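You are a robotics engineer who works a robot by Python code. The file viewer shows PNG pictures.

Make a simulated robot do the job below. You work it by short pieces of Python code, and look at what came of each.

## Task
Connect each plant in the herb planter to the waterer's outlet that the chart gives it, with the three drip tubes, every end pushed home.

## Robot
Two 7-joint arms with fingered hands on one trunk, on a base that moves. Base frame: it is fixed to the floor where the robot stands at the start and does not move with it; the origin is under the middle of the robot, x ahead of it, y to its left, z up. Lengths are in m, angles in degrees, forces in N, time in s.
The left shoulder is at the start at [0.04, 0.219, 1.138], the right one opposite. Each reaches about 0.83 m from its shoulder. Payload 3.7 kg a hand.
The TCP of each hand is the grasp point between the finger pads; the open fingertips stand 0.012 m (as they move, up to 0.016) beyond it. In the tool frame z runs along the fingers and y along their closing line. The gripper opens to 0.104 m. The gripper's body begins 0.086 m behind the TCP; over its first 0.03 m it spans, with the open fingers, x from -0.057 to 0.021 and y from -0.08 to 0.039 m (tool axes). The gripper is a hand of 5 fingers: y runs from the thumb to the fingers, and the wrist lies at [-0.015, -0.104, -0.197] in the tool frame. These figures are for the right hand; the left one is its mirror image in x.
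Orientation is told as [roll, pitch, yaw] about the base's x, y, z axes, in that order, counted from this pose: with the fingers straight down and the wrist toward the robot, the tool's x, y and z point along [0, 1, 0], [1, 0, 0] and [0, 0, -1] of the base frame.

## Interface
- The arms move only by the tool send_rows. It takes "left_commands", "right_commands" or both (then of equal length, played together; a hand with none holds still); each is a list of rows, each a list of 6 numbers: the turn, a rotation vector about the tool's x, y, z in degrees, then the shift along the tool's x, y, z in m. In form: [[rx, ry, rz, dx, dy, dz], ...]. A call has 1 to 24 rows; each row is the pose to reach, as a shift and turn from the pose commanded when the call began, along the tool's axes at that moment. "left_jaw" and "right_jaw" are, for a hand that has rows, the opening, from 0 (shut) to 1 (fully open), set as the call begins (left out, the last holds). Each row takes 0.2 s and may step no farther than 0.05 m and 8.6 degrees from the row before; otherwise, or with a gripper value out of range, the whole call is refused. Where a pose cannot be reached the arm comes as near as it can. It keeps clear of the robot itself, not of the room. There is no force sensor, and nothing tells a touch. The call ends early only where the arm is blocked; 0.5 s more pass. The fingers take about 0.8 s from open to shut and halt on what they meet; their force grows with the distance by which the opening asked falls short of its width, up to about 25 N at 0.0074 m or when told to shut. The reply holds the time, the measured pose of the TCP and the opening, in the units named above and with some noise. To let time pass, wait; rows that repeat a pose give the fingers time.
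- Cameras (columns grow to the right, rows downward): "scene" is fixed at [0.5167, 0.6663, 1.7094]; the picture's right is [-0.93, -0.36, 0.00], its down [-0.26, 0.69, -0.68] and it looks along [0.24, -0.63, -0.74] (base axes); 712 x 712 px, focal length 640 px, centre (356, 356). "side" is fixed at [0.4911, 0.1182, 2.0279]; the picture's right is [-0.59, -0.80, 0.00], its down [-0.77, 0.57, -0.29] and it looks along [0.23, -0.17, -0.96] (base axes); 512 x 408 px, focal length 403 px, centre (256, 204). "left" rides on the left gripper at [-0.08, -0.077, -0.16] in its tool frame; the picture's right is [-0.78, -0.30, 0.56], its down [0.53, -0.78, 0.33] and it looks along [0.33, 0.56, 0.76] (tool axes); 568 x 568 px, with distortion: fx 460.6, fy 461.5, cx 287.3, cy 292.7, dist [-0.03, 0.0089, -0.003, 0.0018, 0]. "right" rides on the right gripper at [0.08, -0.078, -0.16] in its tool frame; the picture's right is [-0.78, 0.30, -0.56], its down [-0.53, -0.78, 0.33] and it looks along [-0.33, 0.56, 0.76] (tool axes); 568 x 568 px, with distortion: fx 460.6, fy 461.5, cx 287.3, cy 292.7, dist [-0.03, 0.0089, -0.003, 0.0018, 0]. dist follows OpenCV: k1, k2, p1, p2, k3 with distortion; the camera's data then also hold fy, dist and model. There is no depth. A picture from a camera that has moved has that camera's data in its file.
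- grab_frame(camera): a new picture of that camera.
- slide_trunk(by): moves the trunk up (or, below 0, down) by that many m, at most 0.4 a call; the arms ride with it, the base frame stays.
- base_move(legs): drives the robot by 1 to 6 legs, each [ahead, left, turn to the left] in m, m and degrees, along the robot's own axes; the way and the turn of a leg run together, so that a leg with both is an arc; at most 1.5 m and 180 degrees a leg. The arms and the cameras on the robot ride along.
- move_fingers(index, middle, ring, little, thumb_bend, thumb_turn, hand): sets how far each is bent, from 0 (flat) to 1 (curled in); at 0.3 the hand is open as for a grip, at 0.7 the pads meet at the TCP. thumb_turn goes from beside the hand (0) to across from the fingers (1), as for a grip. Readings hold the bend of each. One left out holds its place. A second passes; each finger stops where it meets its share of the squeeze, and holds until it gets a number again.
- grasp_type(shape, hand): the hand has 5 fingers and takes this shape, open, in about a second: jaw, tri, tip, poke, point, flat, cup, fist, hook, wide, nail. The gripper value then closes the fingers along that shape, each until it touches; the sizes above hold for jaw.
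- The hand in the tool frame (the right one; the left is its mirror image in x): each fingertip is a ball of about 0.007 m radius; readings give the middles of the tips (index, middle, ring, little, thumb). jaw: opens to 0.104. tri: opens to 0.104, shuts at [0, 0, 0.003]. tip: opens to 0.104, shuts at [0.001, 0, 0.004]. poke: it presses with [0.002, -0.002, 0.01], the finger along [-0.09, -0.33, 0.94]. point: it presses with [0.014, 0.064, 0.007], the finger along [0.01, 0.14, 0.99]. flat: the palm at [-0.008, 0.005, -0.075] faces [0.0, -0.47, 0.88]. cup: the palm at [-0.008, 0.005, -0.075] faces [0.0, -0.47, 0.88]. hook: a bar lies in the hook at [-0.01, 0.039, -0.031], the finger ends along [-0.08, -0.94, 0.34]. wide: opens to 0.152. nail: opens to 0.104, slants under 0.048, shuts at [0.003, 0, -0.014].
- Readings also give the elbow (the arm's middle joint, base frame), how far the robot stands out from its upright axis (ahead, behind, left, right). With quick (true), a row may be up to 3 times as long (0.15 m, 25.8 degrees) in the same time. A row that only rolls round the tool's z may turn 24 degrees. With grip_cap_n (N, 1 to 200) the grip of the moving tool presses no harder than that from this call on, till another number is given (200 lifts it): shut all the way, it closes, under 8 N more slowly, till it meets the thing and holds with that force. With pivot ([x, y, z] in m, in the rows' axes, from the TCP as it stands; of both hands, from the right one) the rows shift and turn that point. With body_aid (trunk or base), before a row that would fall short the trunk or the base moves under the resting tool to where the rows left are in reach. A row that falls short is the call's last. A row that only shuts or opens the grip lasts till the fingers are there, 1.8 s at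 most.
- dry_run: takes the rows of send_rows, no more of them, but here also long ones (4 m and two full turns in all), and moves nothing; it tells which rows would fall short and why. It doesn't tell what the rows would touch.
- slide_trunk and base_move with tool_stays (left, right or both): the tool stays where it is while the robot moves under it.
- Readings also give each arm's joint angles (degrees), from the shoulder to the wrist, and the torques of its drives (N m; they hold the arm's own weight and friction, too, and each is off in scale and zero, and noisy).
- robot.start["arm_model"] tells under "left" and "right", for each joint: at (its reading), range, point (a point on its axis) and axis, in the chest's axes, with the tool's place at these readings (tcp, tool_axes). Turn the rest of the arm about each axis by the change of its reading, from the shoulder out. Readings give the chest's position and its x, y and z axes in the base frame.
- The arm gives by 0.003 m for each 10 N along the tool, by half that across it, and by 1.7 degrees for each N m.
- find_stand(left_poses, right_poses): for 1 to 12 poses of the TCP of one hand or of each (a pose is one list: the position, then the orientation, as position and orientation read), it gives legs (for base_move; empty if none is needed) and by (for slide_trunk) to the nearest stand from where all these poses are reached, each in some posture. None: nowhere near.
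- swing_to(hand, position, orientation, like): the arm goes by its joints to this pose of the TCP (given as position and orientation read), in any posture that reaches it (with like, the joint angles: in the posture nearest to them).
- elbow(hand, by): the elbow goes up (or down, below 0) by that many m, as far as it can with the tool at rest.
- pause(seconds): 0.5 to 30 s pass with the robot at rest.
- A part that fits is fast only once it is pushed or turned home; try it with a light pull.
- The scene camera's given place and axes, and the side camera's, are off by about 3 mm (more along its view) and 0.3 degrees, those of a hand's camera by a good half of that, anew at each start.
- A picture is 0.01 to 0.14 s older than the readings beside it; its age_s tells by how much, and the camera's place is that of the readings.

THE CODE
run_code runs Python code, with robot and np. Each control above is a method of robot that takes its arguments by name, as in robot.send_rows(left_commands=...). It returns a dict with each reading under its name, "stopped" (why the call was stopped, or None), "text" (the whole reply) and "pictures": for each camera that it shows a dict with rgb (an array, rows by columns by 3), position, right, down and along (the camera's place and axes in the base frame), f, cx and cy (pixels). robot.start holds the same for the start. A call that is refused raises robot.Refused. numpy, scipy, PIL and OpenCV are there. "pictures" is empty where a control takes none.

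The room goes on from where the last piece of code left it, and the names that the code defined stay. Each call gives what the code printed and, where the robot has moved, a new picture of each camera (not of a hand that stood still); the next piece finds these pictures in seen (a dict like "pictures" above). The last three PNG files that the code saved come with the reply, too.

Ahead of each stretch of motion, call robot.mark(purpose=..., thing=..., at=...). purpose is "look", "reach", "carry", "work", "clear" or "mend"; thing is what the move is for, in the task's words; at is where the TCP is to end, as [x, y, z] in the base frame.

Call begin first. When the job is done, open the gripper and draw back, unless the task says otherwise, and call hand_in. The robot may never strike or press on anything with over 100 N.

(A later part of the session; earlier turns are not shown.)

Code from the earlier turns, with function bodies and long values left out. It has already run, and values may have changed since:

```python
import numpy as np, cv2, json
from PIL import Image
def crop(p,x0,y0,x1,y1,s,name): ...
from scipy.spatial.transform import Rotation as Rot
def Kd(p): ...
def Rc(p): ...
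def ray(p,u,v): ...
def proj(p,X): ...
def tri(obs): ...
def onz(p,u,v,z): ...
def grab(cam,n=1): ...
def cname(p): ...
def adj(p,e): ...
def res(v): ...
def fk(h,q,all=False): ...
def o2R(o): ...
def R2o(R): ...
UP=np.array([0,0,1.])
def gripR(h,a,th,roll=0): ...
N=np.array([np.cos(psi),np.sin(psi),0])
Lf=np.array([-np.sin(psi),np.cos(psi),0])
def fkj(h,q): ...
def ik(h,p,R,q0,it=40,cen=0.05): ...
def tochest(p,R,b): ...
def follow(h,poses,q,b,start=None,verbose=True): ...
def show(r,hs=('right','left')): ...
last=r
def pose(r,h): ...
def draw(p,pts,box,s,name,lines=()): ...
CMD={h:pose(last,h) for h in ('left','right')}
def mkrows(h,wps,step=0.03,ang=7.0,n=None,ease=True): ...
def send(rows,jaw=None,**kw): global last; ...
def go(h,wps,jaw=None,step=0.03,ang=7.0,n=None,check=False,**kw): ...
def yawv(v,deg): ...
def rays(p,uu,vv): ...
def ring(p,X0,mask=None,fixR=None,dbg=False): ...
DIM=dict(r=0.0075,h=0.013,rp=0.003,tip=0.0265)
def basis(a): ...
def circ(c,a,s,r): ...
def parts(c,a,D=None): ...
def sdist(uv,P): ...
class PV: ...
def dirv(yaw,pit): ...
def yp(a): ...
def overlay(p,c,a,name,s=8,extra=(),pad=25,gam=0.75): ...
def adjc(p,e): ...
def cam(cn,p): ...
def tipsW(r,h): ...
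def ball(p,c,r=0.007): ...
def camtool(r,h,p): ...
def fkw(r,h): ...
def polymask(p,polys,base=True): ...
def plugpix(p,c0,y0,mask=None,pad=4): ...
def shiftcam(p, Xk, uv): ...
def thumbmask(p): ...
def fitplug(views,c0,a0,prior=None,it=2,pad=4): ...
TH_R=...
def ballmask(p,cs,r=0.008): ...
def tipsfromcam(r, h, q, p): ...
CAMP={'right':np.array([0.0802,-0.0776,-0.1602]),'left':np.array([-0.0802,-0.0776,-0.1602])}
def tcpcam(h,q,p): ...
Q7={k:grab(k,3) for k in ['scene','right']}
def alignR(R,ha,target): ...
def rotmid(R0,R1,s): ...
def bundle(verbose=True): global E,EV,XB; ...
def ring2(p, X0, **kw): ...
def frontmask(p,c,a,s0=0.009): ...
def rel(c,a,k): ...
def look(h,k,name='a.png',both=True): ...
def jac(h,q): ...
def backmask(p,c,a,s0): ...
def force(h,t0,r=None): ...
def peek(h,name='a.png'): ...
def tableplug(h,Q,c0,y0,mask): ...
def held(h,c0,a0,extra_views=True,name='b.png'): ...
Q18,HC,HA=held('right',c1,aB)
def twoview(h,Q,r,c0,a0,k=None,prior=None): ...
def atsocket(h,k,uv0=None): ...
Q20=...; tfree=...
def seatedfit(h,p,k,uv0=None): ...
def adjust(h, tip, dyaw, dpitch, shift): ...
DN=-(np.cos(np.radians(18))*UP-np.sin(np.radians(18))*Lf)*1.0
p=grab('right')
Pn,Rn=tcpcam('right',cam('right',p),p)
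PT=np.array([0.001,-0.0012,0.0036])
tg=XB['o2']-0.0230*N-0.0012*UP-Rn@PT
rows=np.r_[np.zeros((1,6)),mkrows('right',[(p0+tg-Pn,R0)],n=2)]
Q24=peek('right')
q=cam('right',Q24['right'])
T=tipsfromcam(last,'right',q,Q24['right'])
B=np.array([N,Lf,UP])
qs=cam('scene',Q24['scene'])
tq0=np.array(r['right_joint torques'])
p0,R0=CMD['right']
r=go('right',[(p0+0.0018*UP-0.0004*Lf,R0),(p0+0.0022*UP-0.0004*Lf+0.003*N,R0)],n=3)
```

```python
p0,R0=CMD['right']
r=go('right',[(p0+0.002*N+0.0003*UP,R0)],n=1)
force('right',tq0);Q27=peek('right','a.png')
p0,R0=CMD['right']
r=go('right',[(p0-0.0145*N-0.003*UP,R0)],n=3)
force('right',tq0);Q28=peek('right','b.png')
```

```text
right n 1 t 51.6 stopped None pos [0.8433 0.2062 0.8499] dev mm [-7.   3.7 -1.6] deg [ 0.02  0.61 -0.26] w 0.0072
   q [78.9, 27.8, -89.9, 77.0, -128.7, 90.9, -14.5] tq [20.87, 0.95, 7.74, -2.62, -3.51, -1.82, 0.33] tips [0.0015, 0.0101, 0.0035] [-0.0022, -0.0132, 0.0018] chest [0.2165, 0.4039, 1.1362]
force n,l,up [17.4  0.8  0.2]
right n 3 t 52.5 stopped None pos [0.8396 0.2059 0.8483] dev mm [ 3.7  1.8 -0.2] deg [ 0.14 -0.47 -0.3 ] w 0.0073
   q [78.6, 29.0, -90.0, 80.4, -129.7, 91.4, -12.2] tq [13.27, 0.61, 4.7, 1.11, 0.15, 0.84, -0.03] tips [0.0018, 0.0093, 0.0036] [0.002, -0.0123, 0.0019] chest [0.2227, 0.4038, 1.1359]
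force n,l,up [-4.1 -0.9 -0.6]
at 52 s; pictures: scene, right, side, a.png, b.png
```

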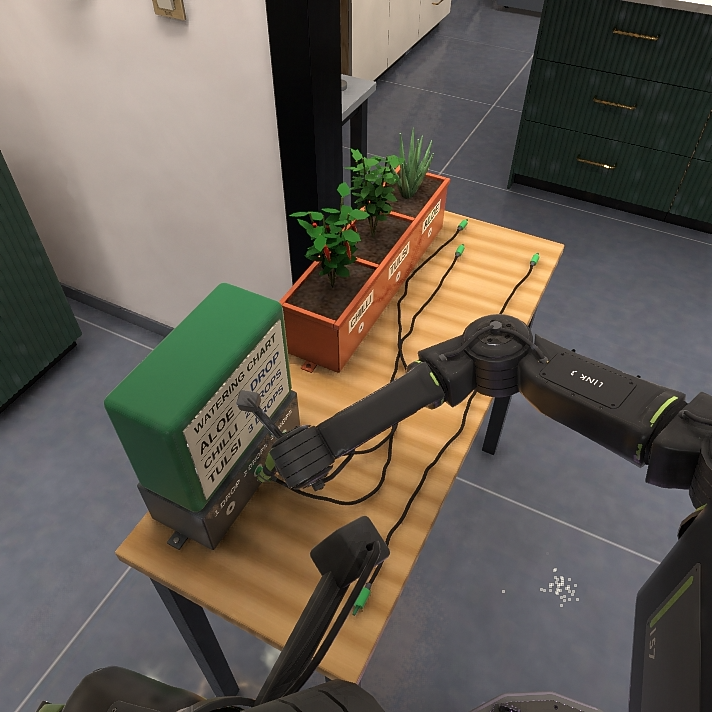

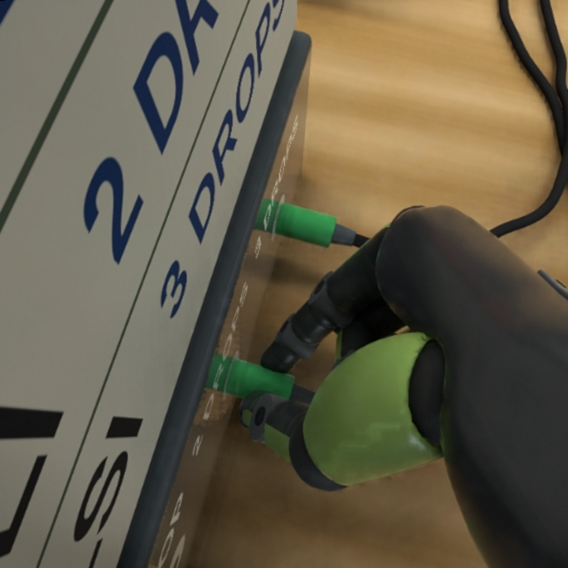

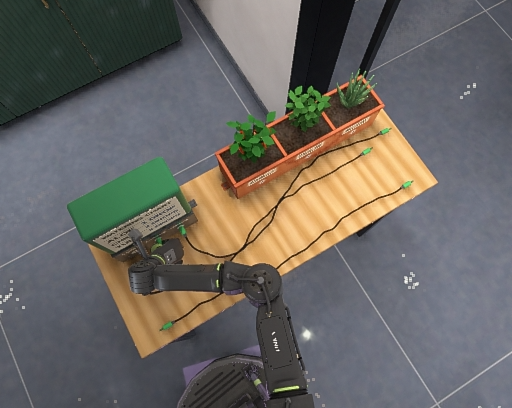

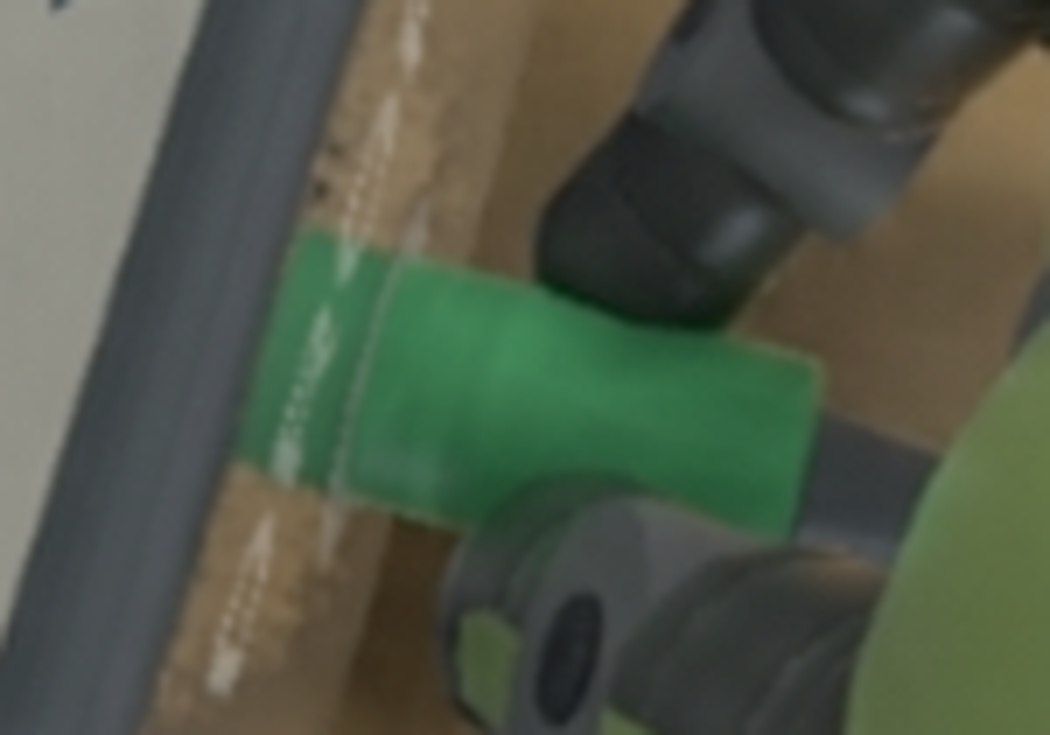

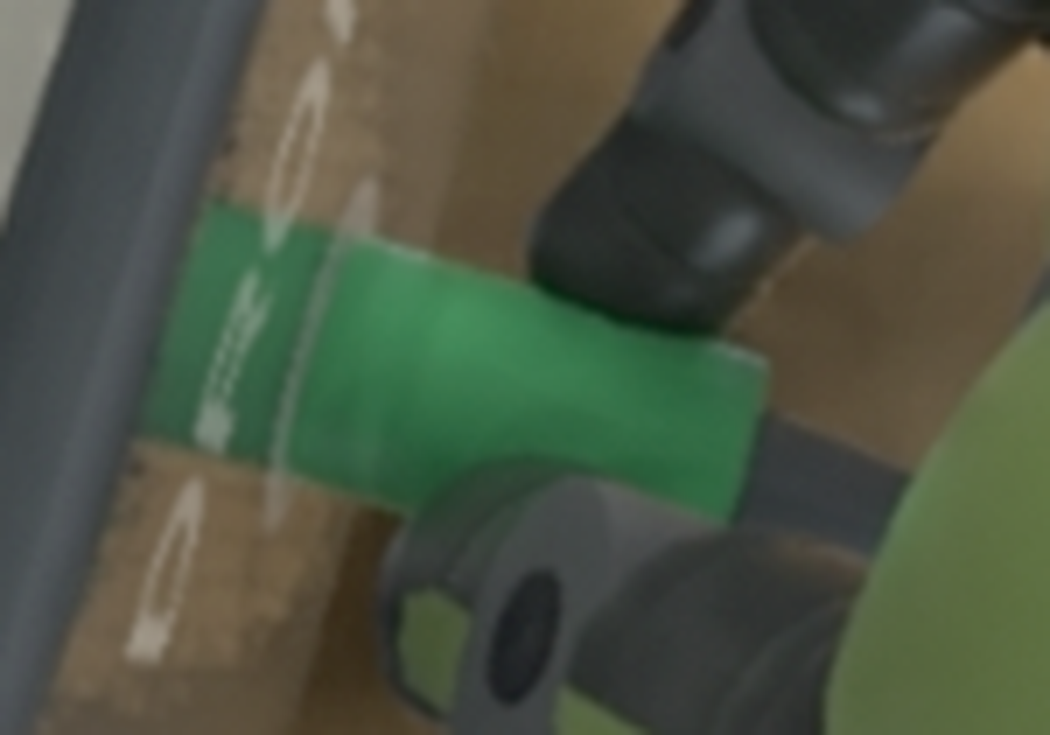

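```python
DEV=np.array([-0.0002,0.0026,0.0003])
aC=dirv(83.4,0);RC=gripR('right',aC,33,1.0)
PT=np.array([0.001,-0.0005,0.0036])
pC=XB['CL']-0.0035*aC+0.001*UP-RC@PT
robot.mark(purpose='clear',thing='middle drip tube in the 2 DROPS outlet',at=(XB['o2']-0.04*N+0.03*UP).tolist())
p0,R0=CMD['right']
r=go('right',[(p0+0.002*N+0.001*UP,R0),(p0+0.024*UP-0.006*N,R0)],jaw=0.3,n=3)
Q29=peek('right','a.png')
robot.mark(purpose='reach',thing='waterer end of the front drip tube',at=pC.tolist())
p0,R0=CMD['right']
wps=[(p0+0.025*UP-0.04*N+0.012*Lf,rotmid(R0,RC,0.12)),(pC-DEV+0.06*UP-0.03*Lf+0.035*N,rotmid(R0,RC,0.8)),(pC-DEV+0.018*UP,RC)]
rows=mkrows('right',wps,step=0.025,ang=7.2);print(len(rows))
d=robot.dry_run(right_commands=rows.tolist());print(d['text'])
if 'every row' in d['text']:
    r=send({'right':rows})
    Q30={k:grab(k,3) for k in ['scene','right']}
    crop(Q30['scene'],222,410,332,520,9,'b.png')
```

```text
right n 3 t 53.5 stopped None pos [0.8286 0.2076 0.8722] dev mm [-1.4  2.9 -0.3] deg [ 0.11 -0.08 -0.27] w 0.0292
   q [80.5, 30.3, -89.1, 83.9, -128.1, 94.7, -11.7] tq [15.72, 0.0, 6.01, -0.05, -0.7, 0.19, -0.05] tips [-0.0002, 0.0226, 0.0037] [0.0015, -0.024, 0.0034] chest [0.221, 0.4031, 1.1363]
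17
every row is in reach
right fingertips at the last pose, as now bent (base frame): [[0.662, 0.318, 0.826], [0.631, 0.284, 0.869], [0.627, 0.265, 0.867], [0.624, 0.254, 0.865], [0.615, 0.324, 0.828]]
right n 17 t 57.3 stopped None pos [0.6388 0.3172 0.8294] dev mm [ 0.4  1.9 -0.7] deg [-0.09  0.11 -0.4 ] w 0.0313
   q [74.9, 54.6, -107.1, 128.6, -163.6, 50.3, -57.5] tq [9.75, 1.92, 5.73, 2.05, -0.88, -0.12, 0.03] tips [-0.0002, 0.0226, 0.0037] [0.0015, -0.024, 0.0034] chest [0.2202, 0.4028, 1.1386]
at 57 s; pictures: scene, right, side, a.png, b.png
```

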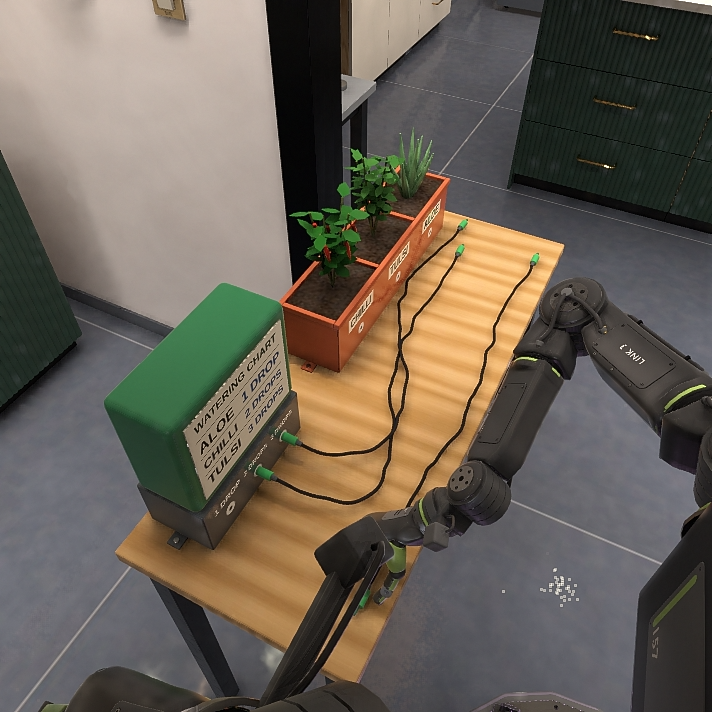

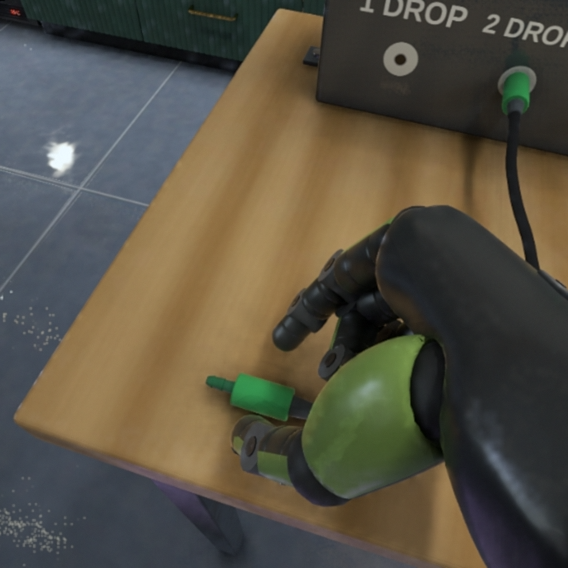

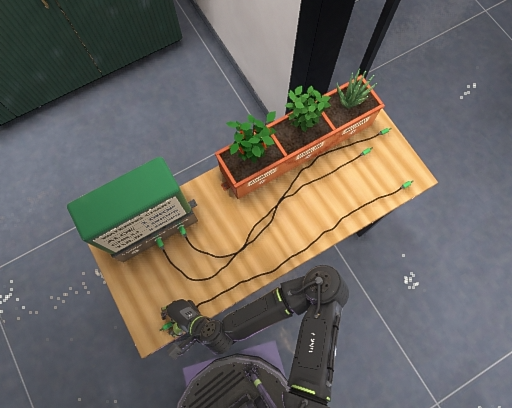

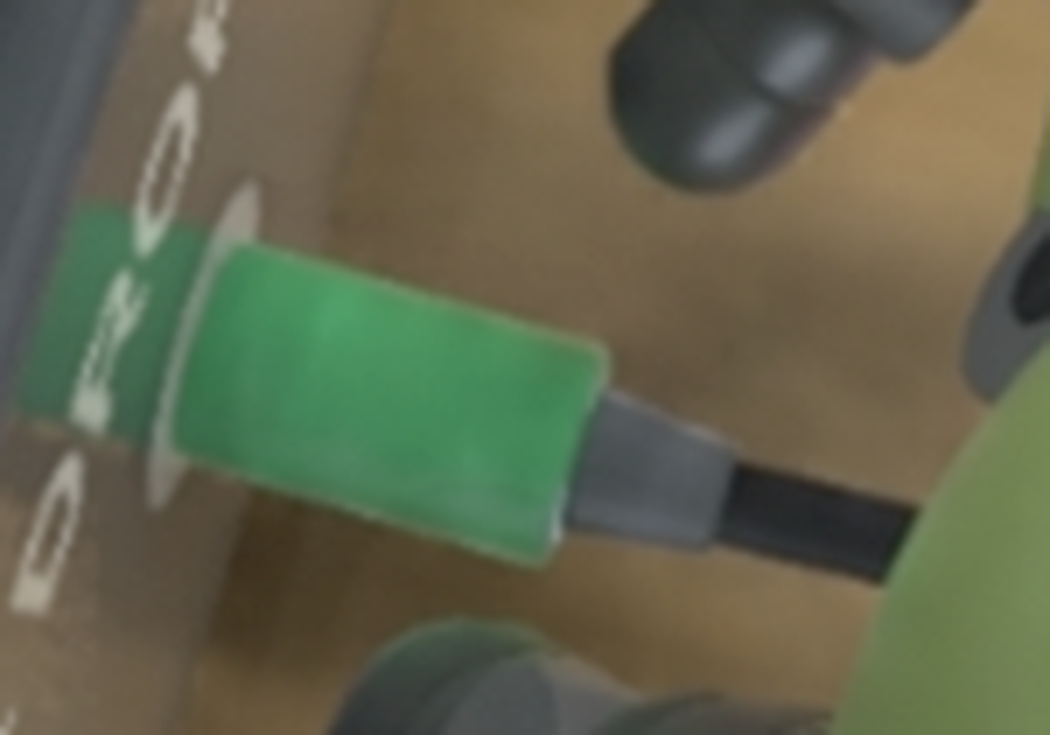

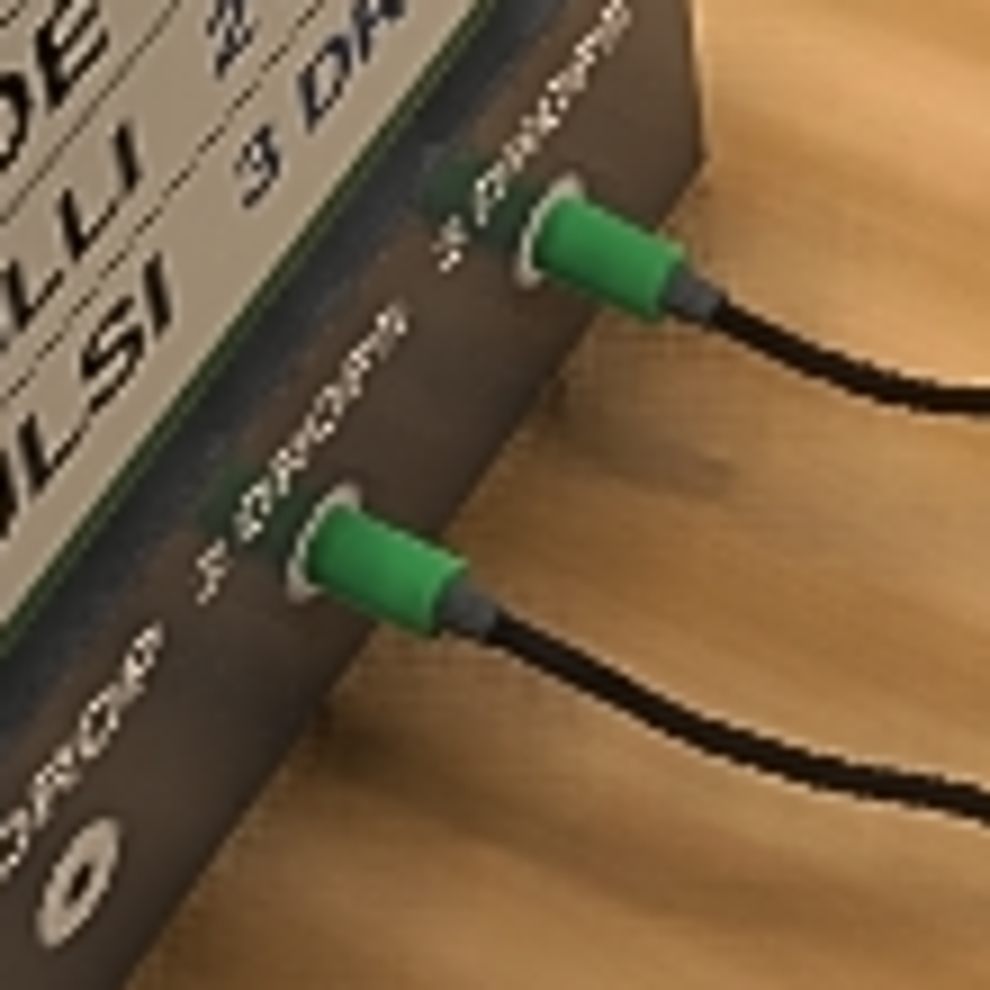

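```python
q=cam('right',Q30['right']);T=tipsfromcam(last,'right',q,Q30['right'])
m=ballmask(q,[T[4]],0.009)&polymask(q,[[(304,409),(306,398),(312,388),(340,388),(340,470),(304,470)]])
q,c1,y1,Pn,Rn=tableplug('right',Q30,XB['CL'],83.4,m)
print(c1,y1,XB['CL'],Pn,CMD['right'][0])
aC=dirv(y1,0);RC=gripR('right',aC,33,1.0)
tg=c1-0.003*aC-0.0002*UP-RC@np.array([0.001,-0.0012,0.0036]);print((tg-Pn)*1000)
p0,R0=CMD['right'];dl=tg-Pn;tq=np.array(last['right_joint torques'])
r=go('right',[(p0+dl*[1,1,0.5],RC),(p0+dl,RC)],n=3)
force('right',tq)
r=send({'right':np.zeros((1,6))},{'right':0.0},grip_cap_n=25)
force('right',tq)
Q31,HC,HA=held('right',c1,aC)
```

```text
[0.6385 0.3243 0.8089] 83.41843003047688 [0.6384 0.3243 0.8089] [0.6384 0.3185 0.8298] [0.6384 0.3153 0.8301]
[  0.7331  -0.0946 -18.65  ]
right n 3 t 58.3 stopped None pos [0.6402 0.3187 0.8121] dev mm [1.1 3.5 0.6] deg [ 0.   -0.   -0.62] w 0.0319
   q [61.9, 54.8, -95.1, 126.4, -164.1, 50.8, -64.6] tq [8.43, 2.33, 4.29, 1.76, -0.63, -0.13, -0.01] tips [0.0009, 0.0234, 0.0037] [0.0015, -0.024, 0.0034] chest [0.2198, 0.4027, 1.1389]
force n,l,up [-0.1  1.2 -3.2]
right n 1 t 59.0 stopped None pos [0.6406 0.3187 0.8125] dev mm [1.5 3.5 1. ] deg [-0.01 -0.1  -0.62] w 0.0163
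   q [62.0, 54.8, -95.1, 126.4, -164.2, 50.8, -64.6] tq [8.03, 3.02, 4.02, 1.95, -0.37, -0.09, -0.07] tips [0.0006, 0.0178, 0.0041] [0.0019, -0.0159, 0.0039] chest [0.2199, 0.4027, 1.1389]
force n,l,up [-1.9 -0.3 -2.8]
plug [0.6399 0.3244 0.8089] yaw 92.4 pitch 2.3 sd [0.12 0.15 0.19 0.89 1.92] tip [0.6388 0.3509 0.81  ]
tips in plug frame (axial,left,up) mm [ -6.1 -19.    1. ] [ 0.5 14.1  2.1]
in hand [ 2.4691 -1.9273  6.5483] [ 0.8471 -0.1654  0.505 ]
at 59 s; pictures: scene, right, side, b.png
```

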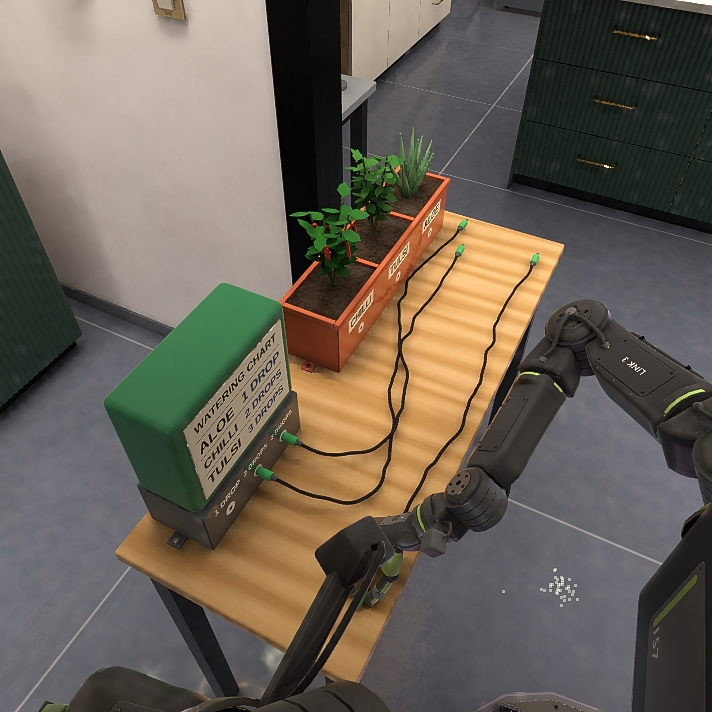

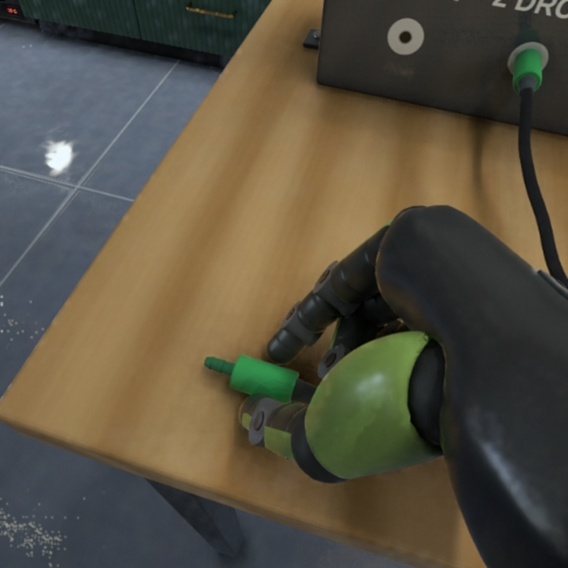

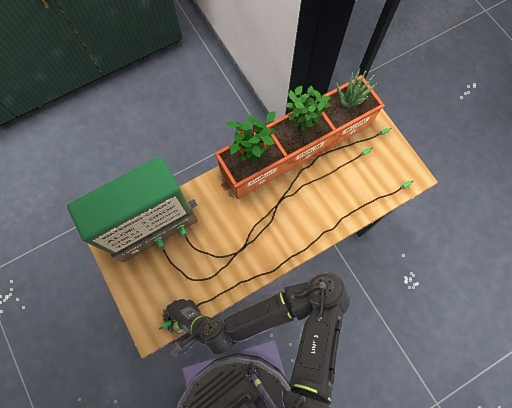

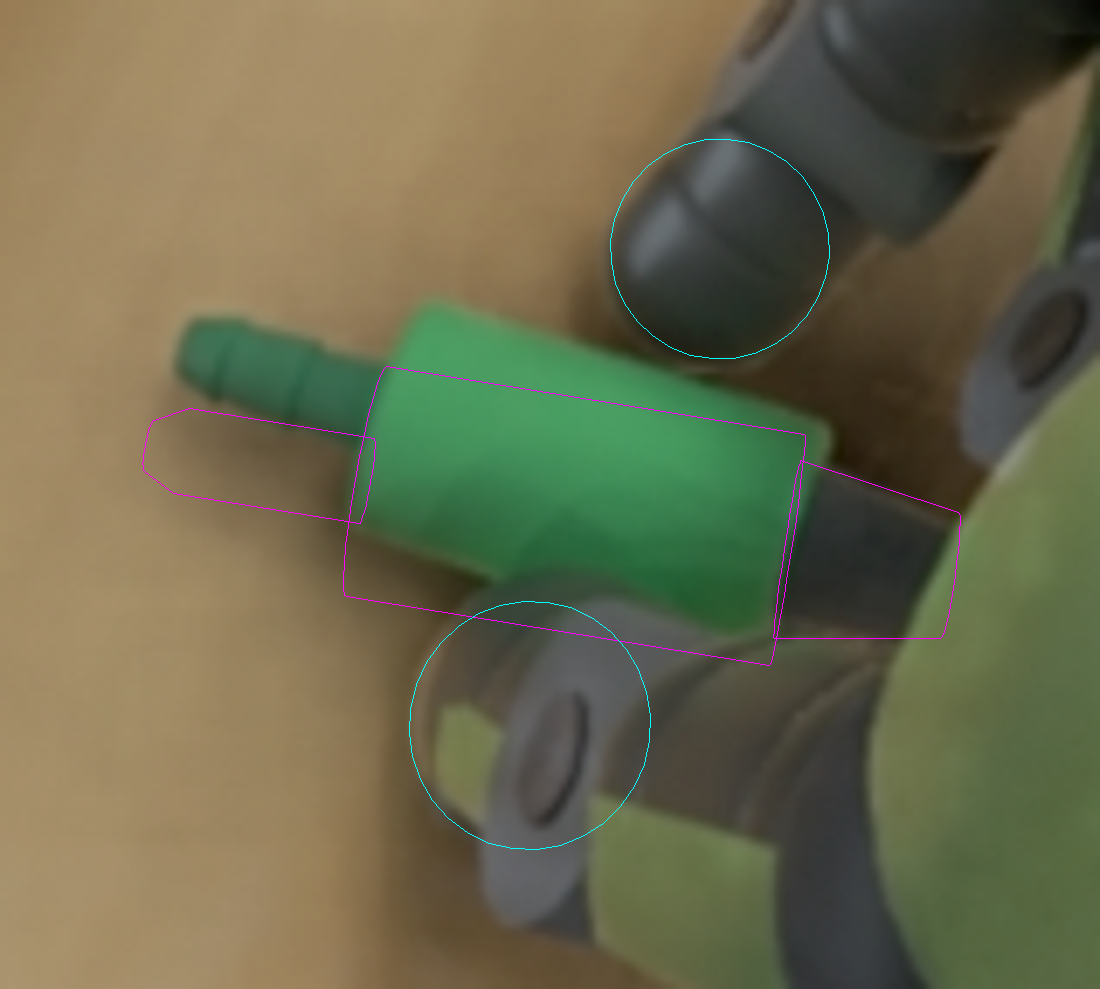

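```python
p0,R0=CMD['right']
rows=mkrows('right',[(p0+0.001*UP,R0)],n=1);rows=np.r_[rows,rows,rows]
r=send({'right':rows},{'right':0.0},grip_cap_n=25)
force('right',tq)
def held(h,c0,a0,name='b.png'):
    Q={k:grab(k,3) for k in ['scene',h]}
    q=cam(h,Q[h]);T=tipsfromcam(last,h,q,Q[h]);Pn,Rn=tcpcam(h,q,Q[h])
    m=polymask(q,[TH_R if h=='right' else TH_L])&ballmask(q,[T[4]],0.009)
    c0=startplug(q,c0,a0,h)
    c,a=fitplug([(q,m,1)],c0,a0,prior=lambda c,a:(c[2]-c0[2])/0.0002,it=3)
    B=np.array(basis(a));print('tips in plug frame (axial,left,up) mm',((B@(T[0]-c))*1000).round(1),((B@(T[4]-c))*1000).round(1))
    overlay(q,c,a,name,extra=[ball(q,T[0]),ball(q,T[4])],pad=20)
    hc,ha=Rn.T@(c-Pn),Rn.T@a;print('in hand',hc*1000,ha)
    return Q,hc,ha
def startplug(q,c0,a0,h):
    # coarse search of the plug's place in the picture, at the same height
    I=q['rgb'].astype(float);G=np.clip((I[...,1]-I[...,0])/(I[...,1]+I[...,0]+10),-0.05,0.3)
    a,l,u=basis(a0);best=None
    pts=np.array([a*s+l*t for s in np.linspace(-0.012,0.012,9) for t in (-0.004,0,0.004)]+[a*s for s in np.linspace(0.014,0.025,8)])
    neg=np.array([a*s+l*t for s in np.linspace(0.016,0.028,5) for t in (-0.005,0.005)]+[a*0.029,a*-0.015])
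    for i in np.arange(-0.008,0.0081,0.0007):
        for j in np.arange(-0.008,0.0081,0.0007):
            c=c0+a*i+l*j;uv=proj(q,c+pts).astype(int);un=proj(q,c+neg).astype(int)
            sc_=G[uv[:,1],uv[:,0]].sum()-G[un[:,1],un[:,0]].sum()
            if best is None or sc_>best[0]:best=(sc_,c)
    return best[1]
Q31,HC,HA=held('right',c1,aC)
```

```text
right n 3 t 60.3 stopped None pos [0.6398 0.3184 0.8122] dev mm [ 0.7  3.2 -0.3] deg [-0.1   0.01 -0.52] w 0.0061
   q [62.1, 54.9, -95.2, 126.5, -164.0, 50.9, -64.6] tq [9.22, 3.18, 4.69, 1.79, -0.63, -0.05, -0.07] tips [0.0013, 0.0133, 0.0035] [0.0012, -0.0107, 0.0032] chest [0.22, 0.4028, 1.1389]
force n,l,up [-1.2 -0.9 -1.3]
plug [0.6428 0.3244 0.8089] yaw 84.5 pitch 3.4 sd [0.1  0.06 0.19 0.   0.36] tip [0.6453 0.3507 0.8104]
tips in plug frame (axial,left,up) mm [ -3.  -11.9   1.8] [-2.5 12.1  2.3]
in hand [2.6341 1.3857 6.4874] [ 0.8688 -0.0276  0.4944]
at 60 s; pictures: scene, right, side, b.png
```

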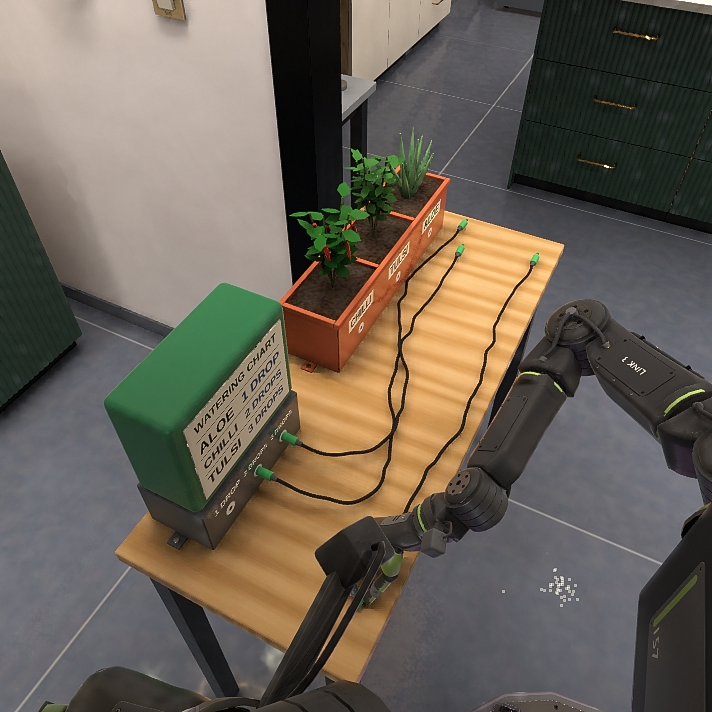

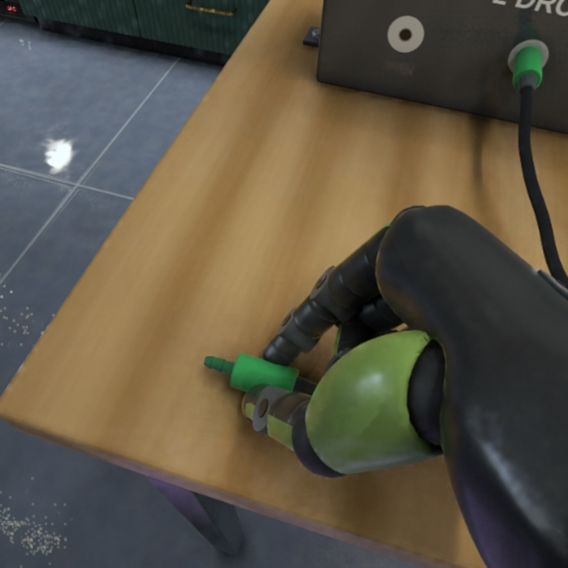

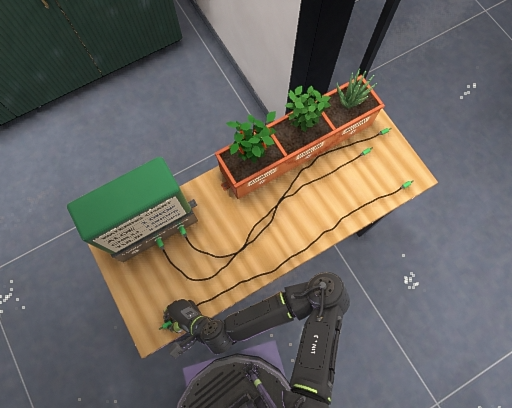

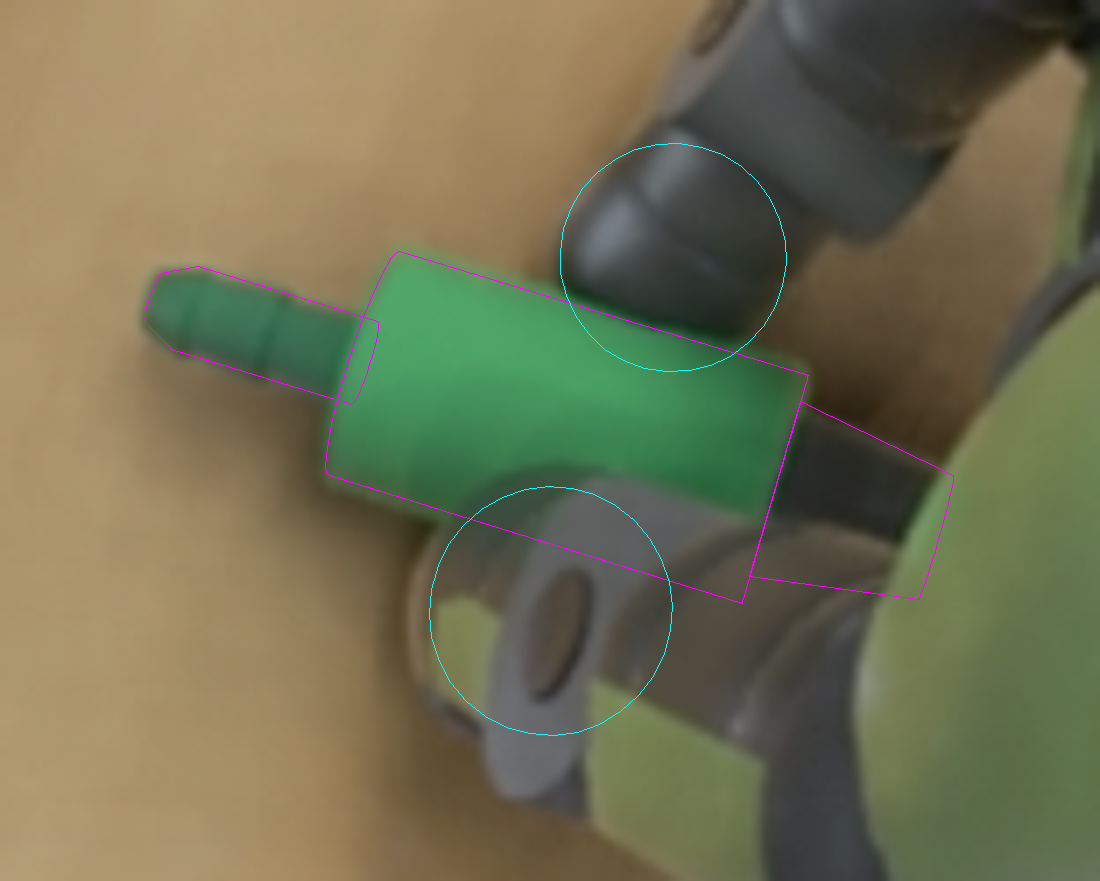

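```python
def insertR(h,HA,roll,fwd=-0.0135):
    R=alignR(gripR(h,N,30,roll),HA,N)
    for i in range(3):
        d=(R@(CAMP[h]-HC))@N-fwd;R=Rot.from_rotvec(-Lf*d/0.19).as_matrix()@R
    print('plug pitch by hand',yp(R@HA),'cam fwd',(R@(CAMP[h]-HC))@N);return R
RI=insertR('right',HA,18)
pI=XB['o1']-(0.008+DIM['tip'])*N-RI@(HC+DIM['tip']*HA)+DIM['tip']*N-0.001*UP
DEV=np.array([-0.0005,0.0023,0.0])
p0,R0=CMD['right']
wps=[(p0+0.018*UP,R0),(p0+0.075*UP+0.05*N-0.005*Lf,rotmid(R0,RI,0.25)),(pI-DEV-0.055*N+0.005*Lf+0.025*UP,rotmid(R0,RI,0.75)),(pI-DEV-0.014*N,rotmid(R0,RI,0.98)),(pI-DEV,RI)]
robot.mark(purpose='carry',thing='front drip tube to the 1 DROP outlet',at=pI.tolist())
rows=mkrows('right',wps,step=0.018,ang=6.5);print(len(rows))
d=robot.dry_run(right_commands=rows.tolist());print(d['text'])
if 'every row' in d['text']:
    r=send({'right':rows})
    Q32,q2,c,a,c0,a0=atsocket('right','o1');tfree=np.array(r['right_joint torques'])
```

```text
plug pitch by hand (np.float64(-6.299999999999997), np.float64(0.18800590426602917)) cam fwd -0.0135000638236746
20
every row is in reach
right fingertips at the last pose, as now bent (base frame): [[0.83, 0.274, 0.843], [0.794, 0.28, 0.892], [0.775, 0.285, 0.892], [0.764, 0.288, 0.892], [0.832, 0.295, 0.851]]
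right n 20 t 64.9 stopped None pos [0.8272 0.2862 0.8494] dev mm [-1.   2.7 -0.9] deg [ 0.22  0.09 -0.26] w 0.0
   q [73.4, 18.6, -82.5, 77.7, -136.1, 98.8, -10.7] tq [15.92, 0.53, 5.43, 1.17, -0.82, 0.25, 0.03] tips [0.0021, 0.0051, 0.0042] [-0.0006, -0.0048, 0.0028] chest [0.2216, 0.4038, 1.138]
cam shift [ 0.08  1.17 -0.12]
by kinematics
tip-hole (n,left,up) mm [-7.11  0.74 -1.86] centre [-33.61   0.84  -1.97] yaw,pitch [-0.2  0.2]
plug [0.836  0.2755 0.8168] yaw -16.7 pitch -64.5 sd [ 0.84  1.82 15.43  5.41  3.56] tip [0.8469 0.2722 0.7929]
tip-hole (n,left,up) mm [-19.35 -11.29 -53.91] centre [-30.56  -9.23 -29.99] yaw,pitch [-10.4 -64.5]
at 65 s; pictures: scene, right, side, a.png, b.png
```

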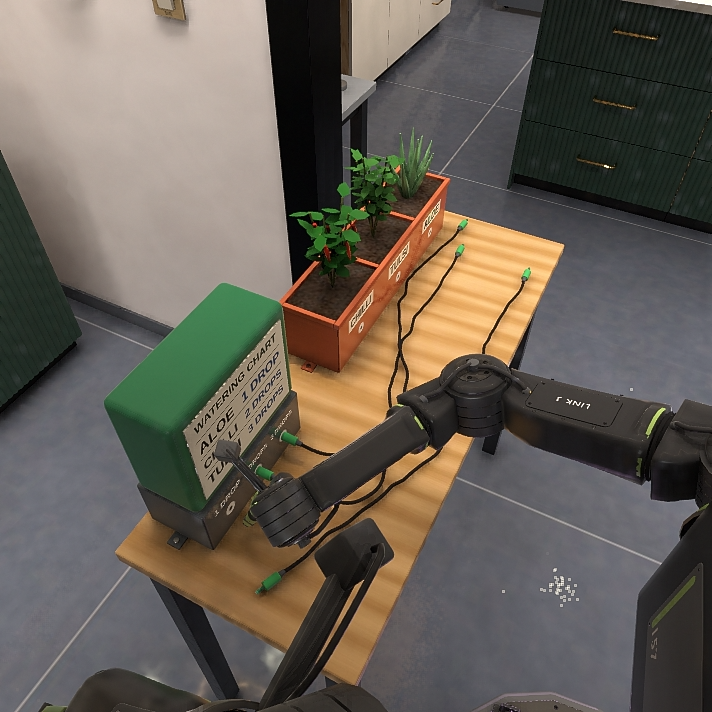

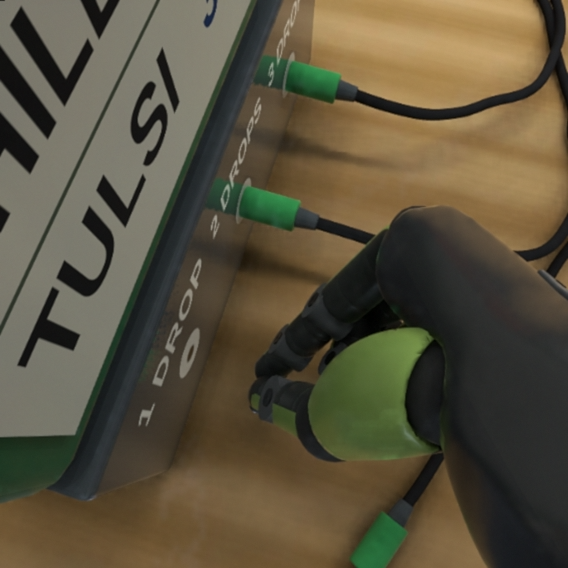

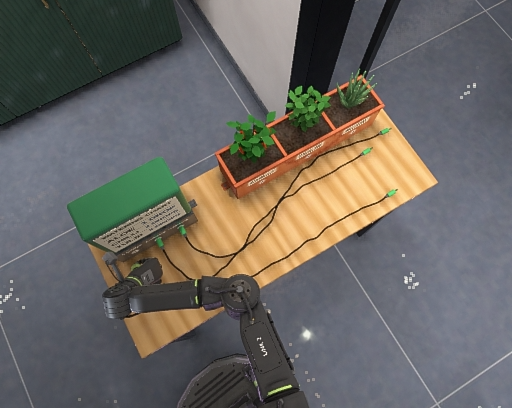

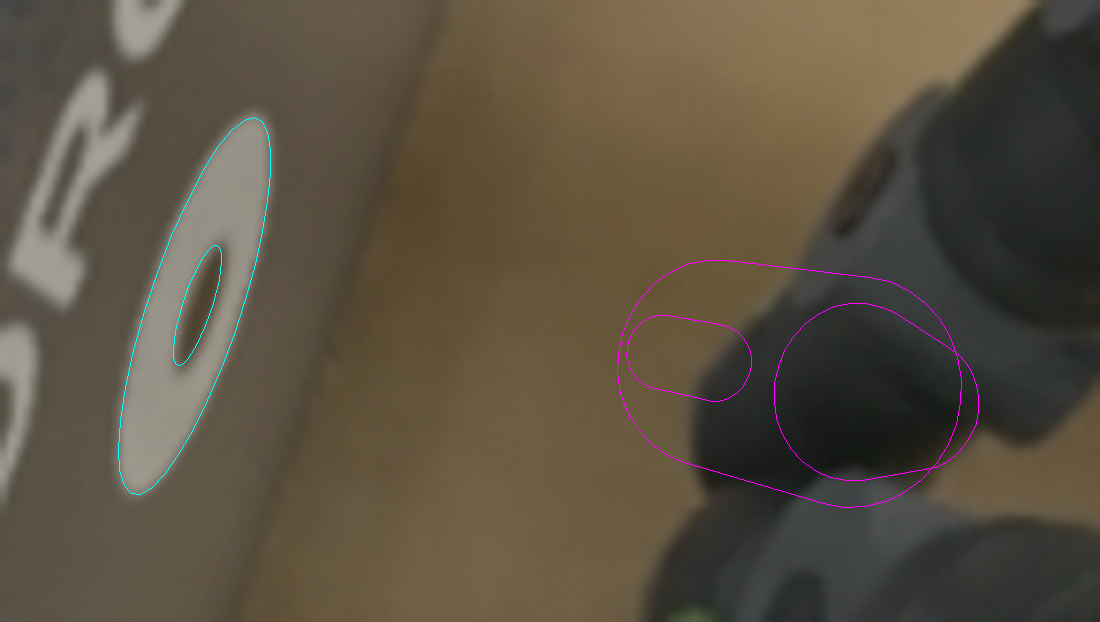

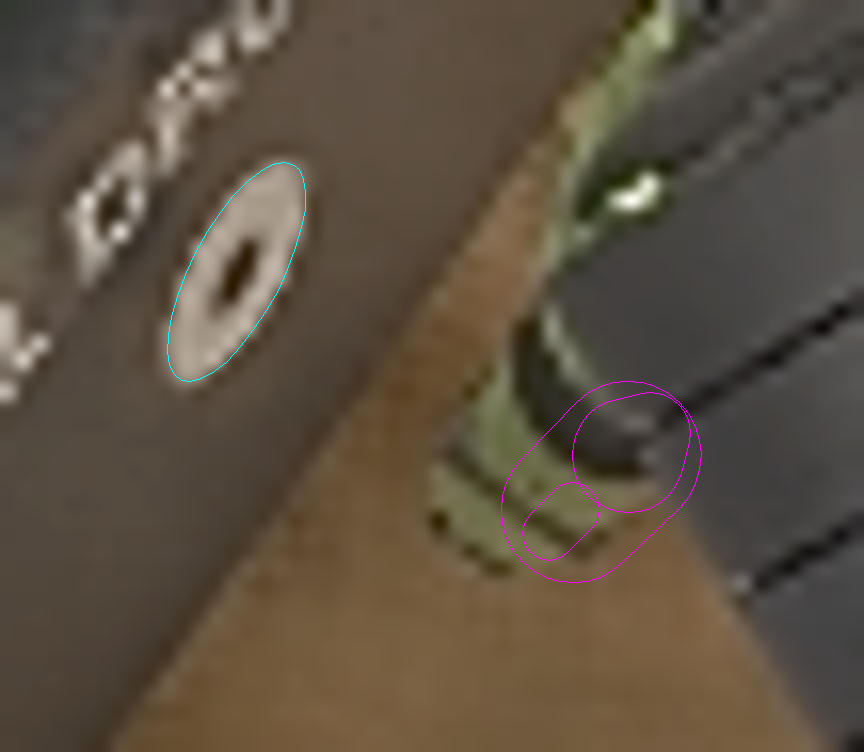

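```python
qs=cam('scene',Q32['scene'])
c0=onz(qs,270,582,0.809);t0=onz(qs,257,594,0.809);y0=yp(t0-c0)[0];print(c0,y0)
uv,c1,y1=plugpix(qs,c0,y0);print(c1,y1)
overlay(qs,c1,dirv(y1,0),'a.png',pad=15,s=14)
q=cam('right',Q32['right']);print(plugpix(q,c1,y1)[1:])
crop(grab('side',3),90,100,450,370,3,'b.png')
for nm,Q in(('7',Q7),('18',Q18),('20',Q20),('31',Q31)):pass
ims=[np.array(Image.fromarray((255*(Q['right']['rgb']/255.)**0.7).astype(np.uint8)).crop((190,335,330,445)).resize((140*4,110*4),Image.LANCZOS)) for Q in (Q7,Q18,Q28,Q31)]
Image.fromarray(np.vstack([np.hstack(ims[:2]),np.hstack(ims[2:])])).save('c.png')
```

```text
[0.7719 0.3503 0.809 ] 67.00451279486943
[0.7702 0.3481 0.809 ] 61.39901981204482
(array([0.7698, 0.347 , 0.809 ]), np.float64(62.00750768418511))
at 65 s; pictures: a.png, b.png, c.png
```

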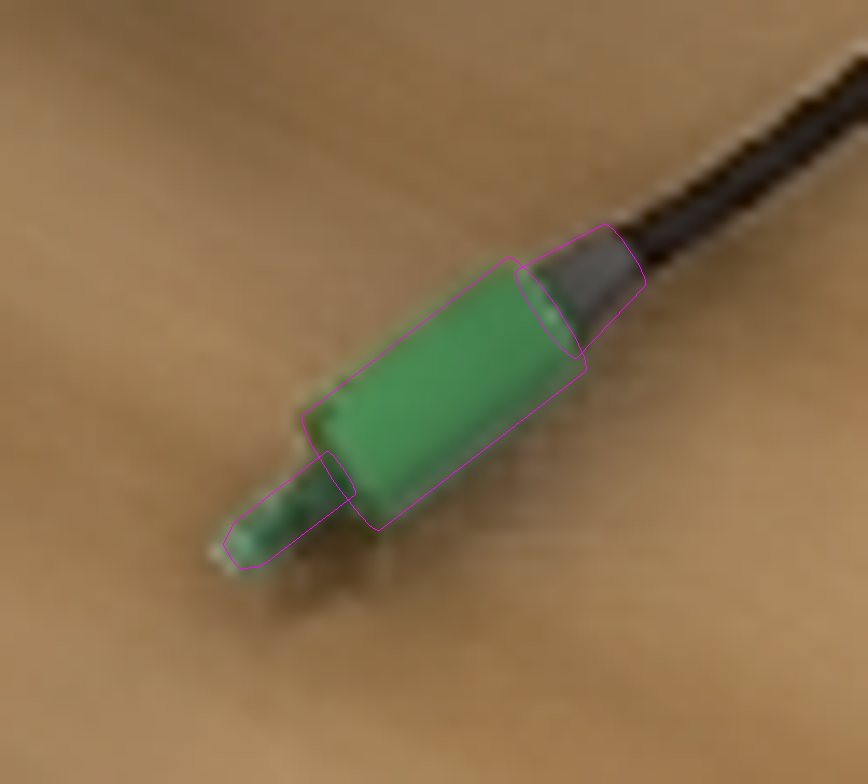

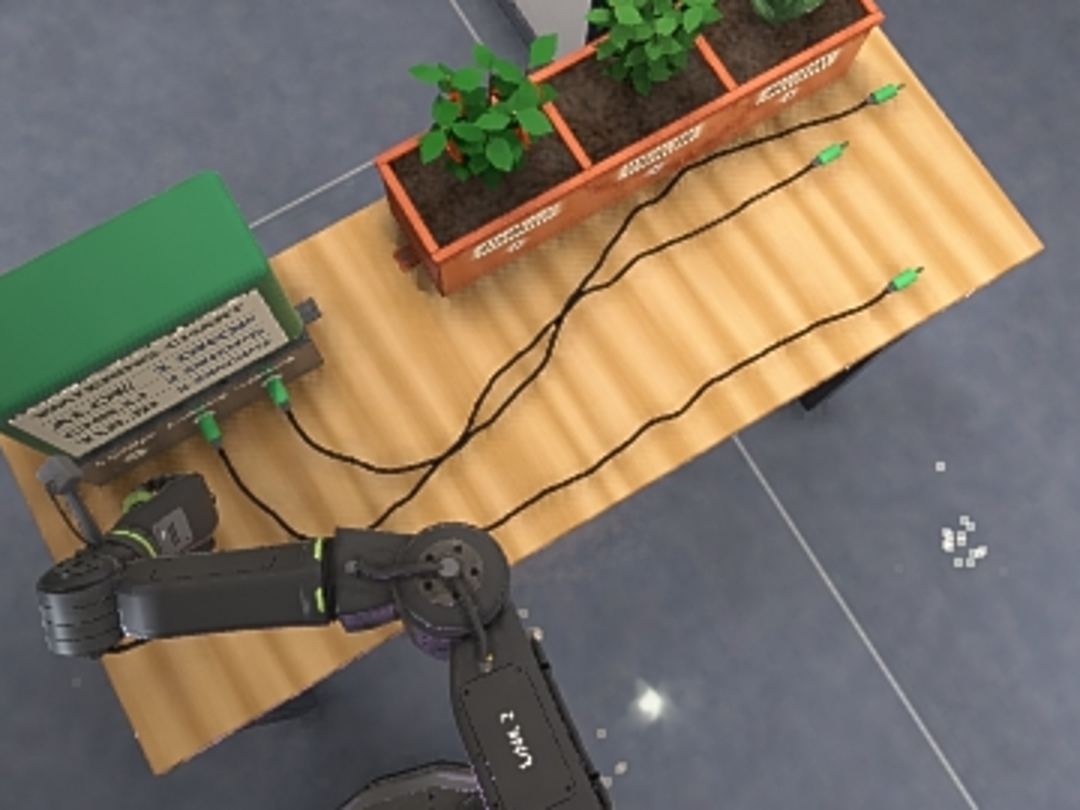

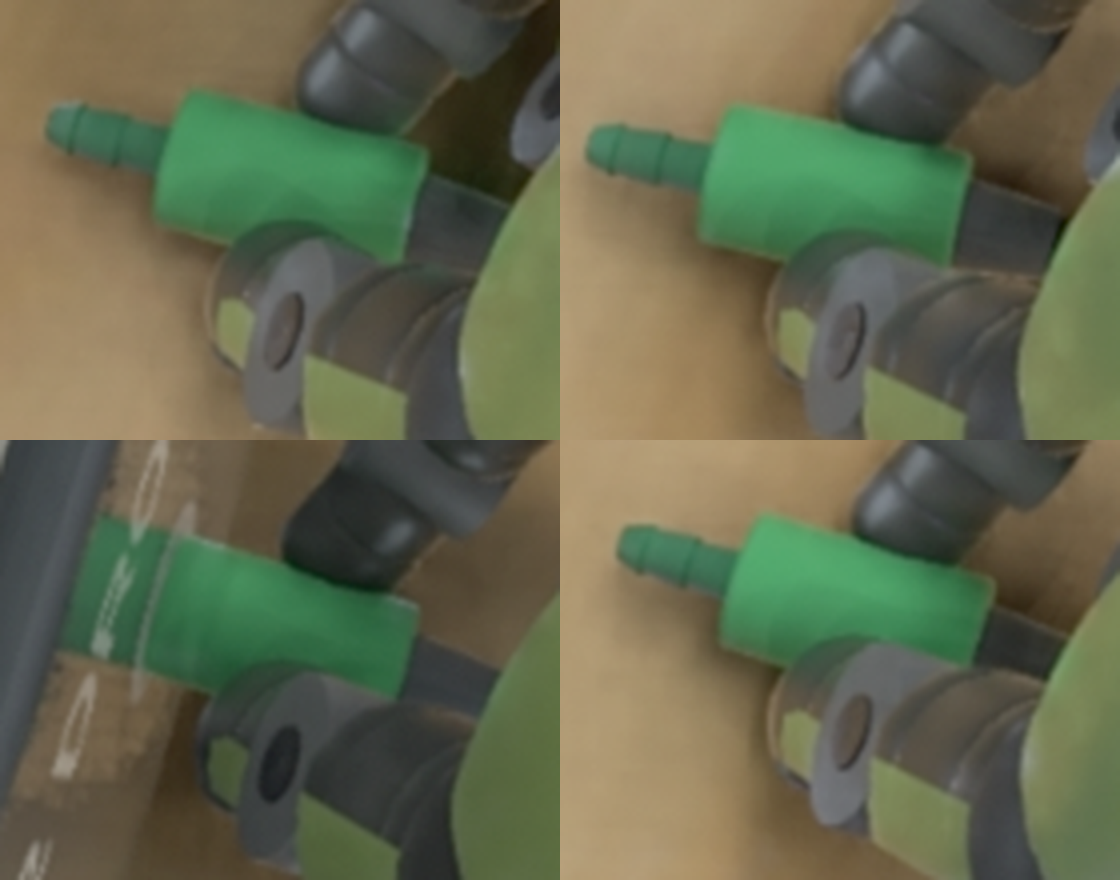

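```python
cC=np.array([0.770,0.3475,0.809]);aC=dirv(61.7,0);RC=gripR('right',aC,33,1.0)
DEV=np.array([0.0,0.003,0.0])
pC=cC-0.003*aC+0.001*UP-RC@np.array([0.001,-0.0012,0.0036])
robot.mark(purpose='mend',thing='dropped waterer end of the front drip tube',at=pC.tolist())
p0,R0=CMD['right']
wps=[(p0+0.012*UP-0.035*N+0.015*Lf,rotmid(R0,RC,0.3)),(pC-DEV+0.035*UP-0.01*Lf,rotmid(R0,RC,0.9)),(pC-DEV+0.018*UP,RC)]
rows=mkrows('right',wps,step=0.02,ang=7.2);print(len(rows))
d=robot.dry_run(right_commands=rows.tolist());print(d['text'])
if 'every row' in d['text']:
    r=send({'right':rows},{'right':0.27},grip_cap_n=10)
    Q33={k:grab(k,3) for k in ['scene','right']}
    q=cam('right',Q33['right']);T=tipsfromcam(last,'right',q,Q33['right'])
    m=ballmask(q,[T[4]],0.009)&polymask(q,[[(304,409),(306,398),(312,388),(340,388),(340,470),(304,470)]])
    q,c1,y1,Pn,Rn=tableplug('right',Q33,startplug(q,cC,aC,'right'),61.7,m);print(c1,y1,Pn)
    overlay(q,c1,dirv(y1,0),'a.png',pad=20)
```

```text
13
every row is in reach
right fingertips at the last pose, as now bent (base frame): [[0.775, 0.342, 0.828], [0.751, 0.314, 0.865], [0.739, 0.299, 0.864], [0.732, 0.288, 0.863], [0.765, 0.345, 0.828]]
right n 13 t 68.0 stopped None pos [0.7679 0.3417 0.8305] dev mm [-0.4  2.9  0. ] deg [ 0.22 -0.01 -0.5 ] w 0.0278
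   q [75.0, 36.0, -99.2, 105.9, -155.7, 63.0, -47.9] tq [13.49, 1.06, 6.54, 1.14, -1.05, 0.02, 0.04] tips [-0.0003, 0.0209, 0.0045] [-0.0007, -0.022, 0.0037] chest [0.2213, 0.4035, 1.138]
[0.7687 0.3475 0.809 ] 61.89830127962604 [0.7675 0.3417 0.8302]
at 68 s; pictures: scene, right, side, a.png
```

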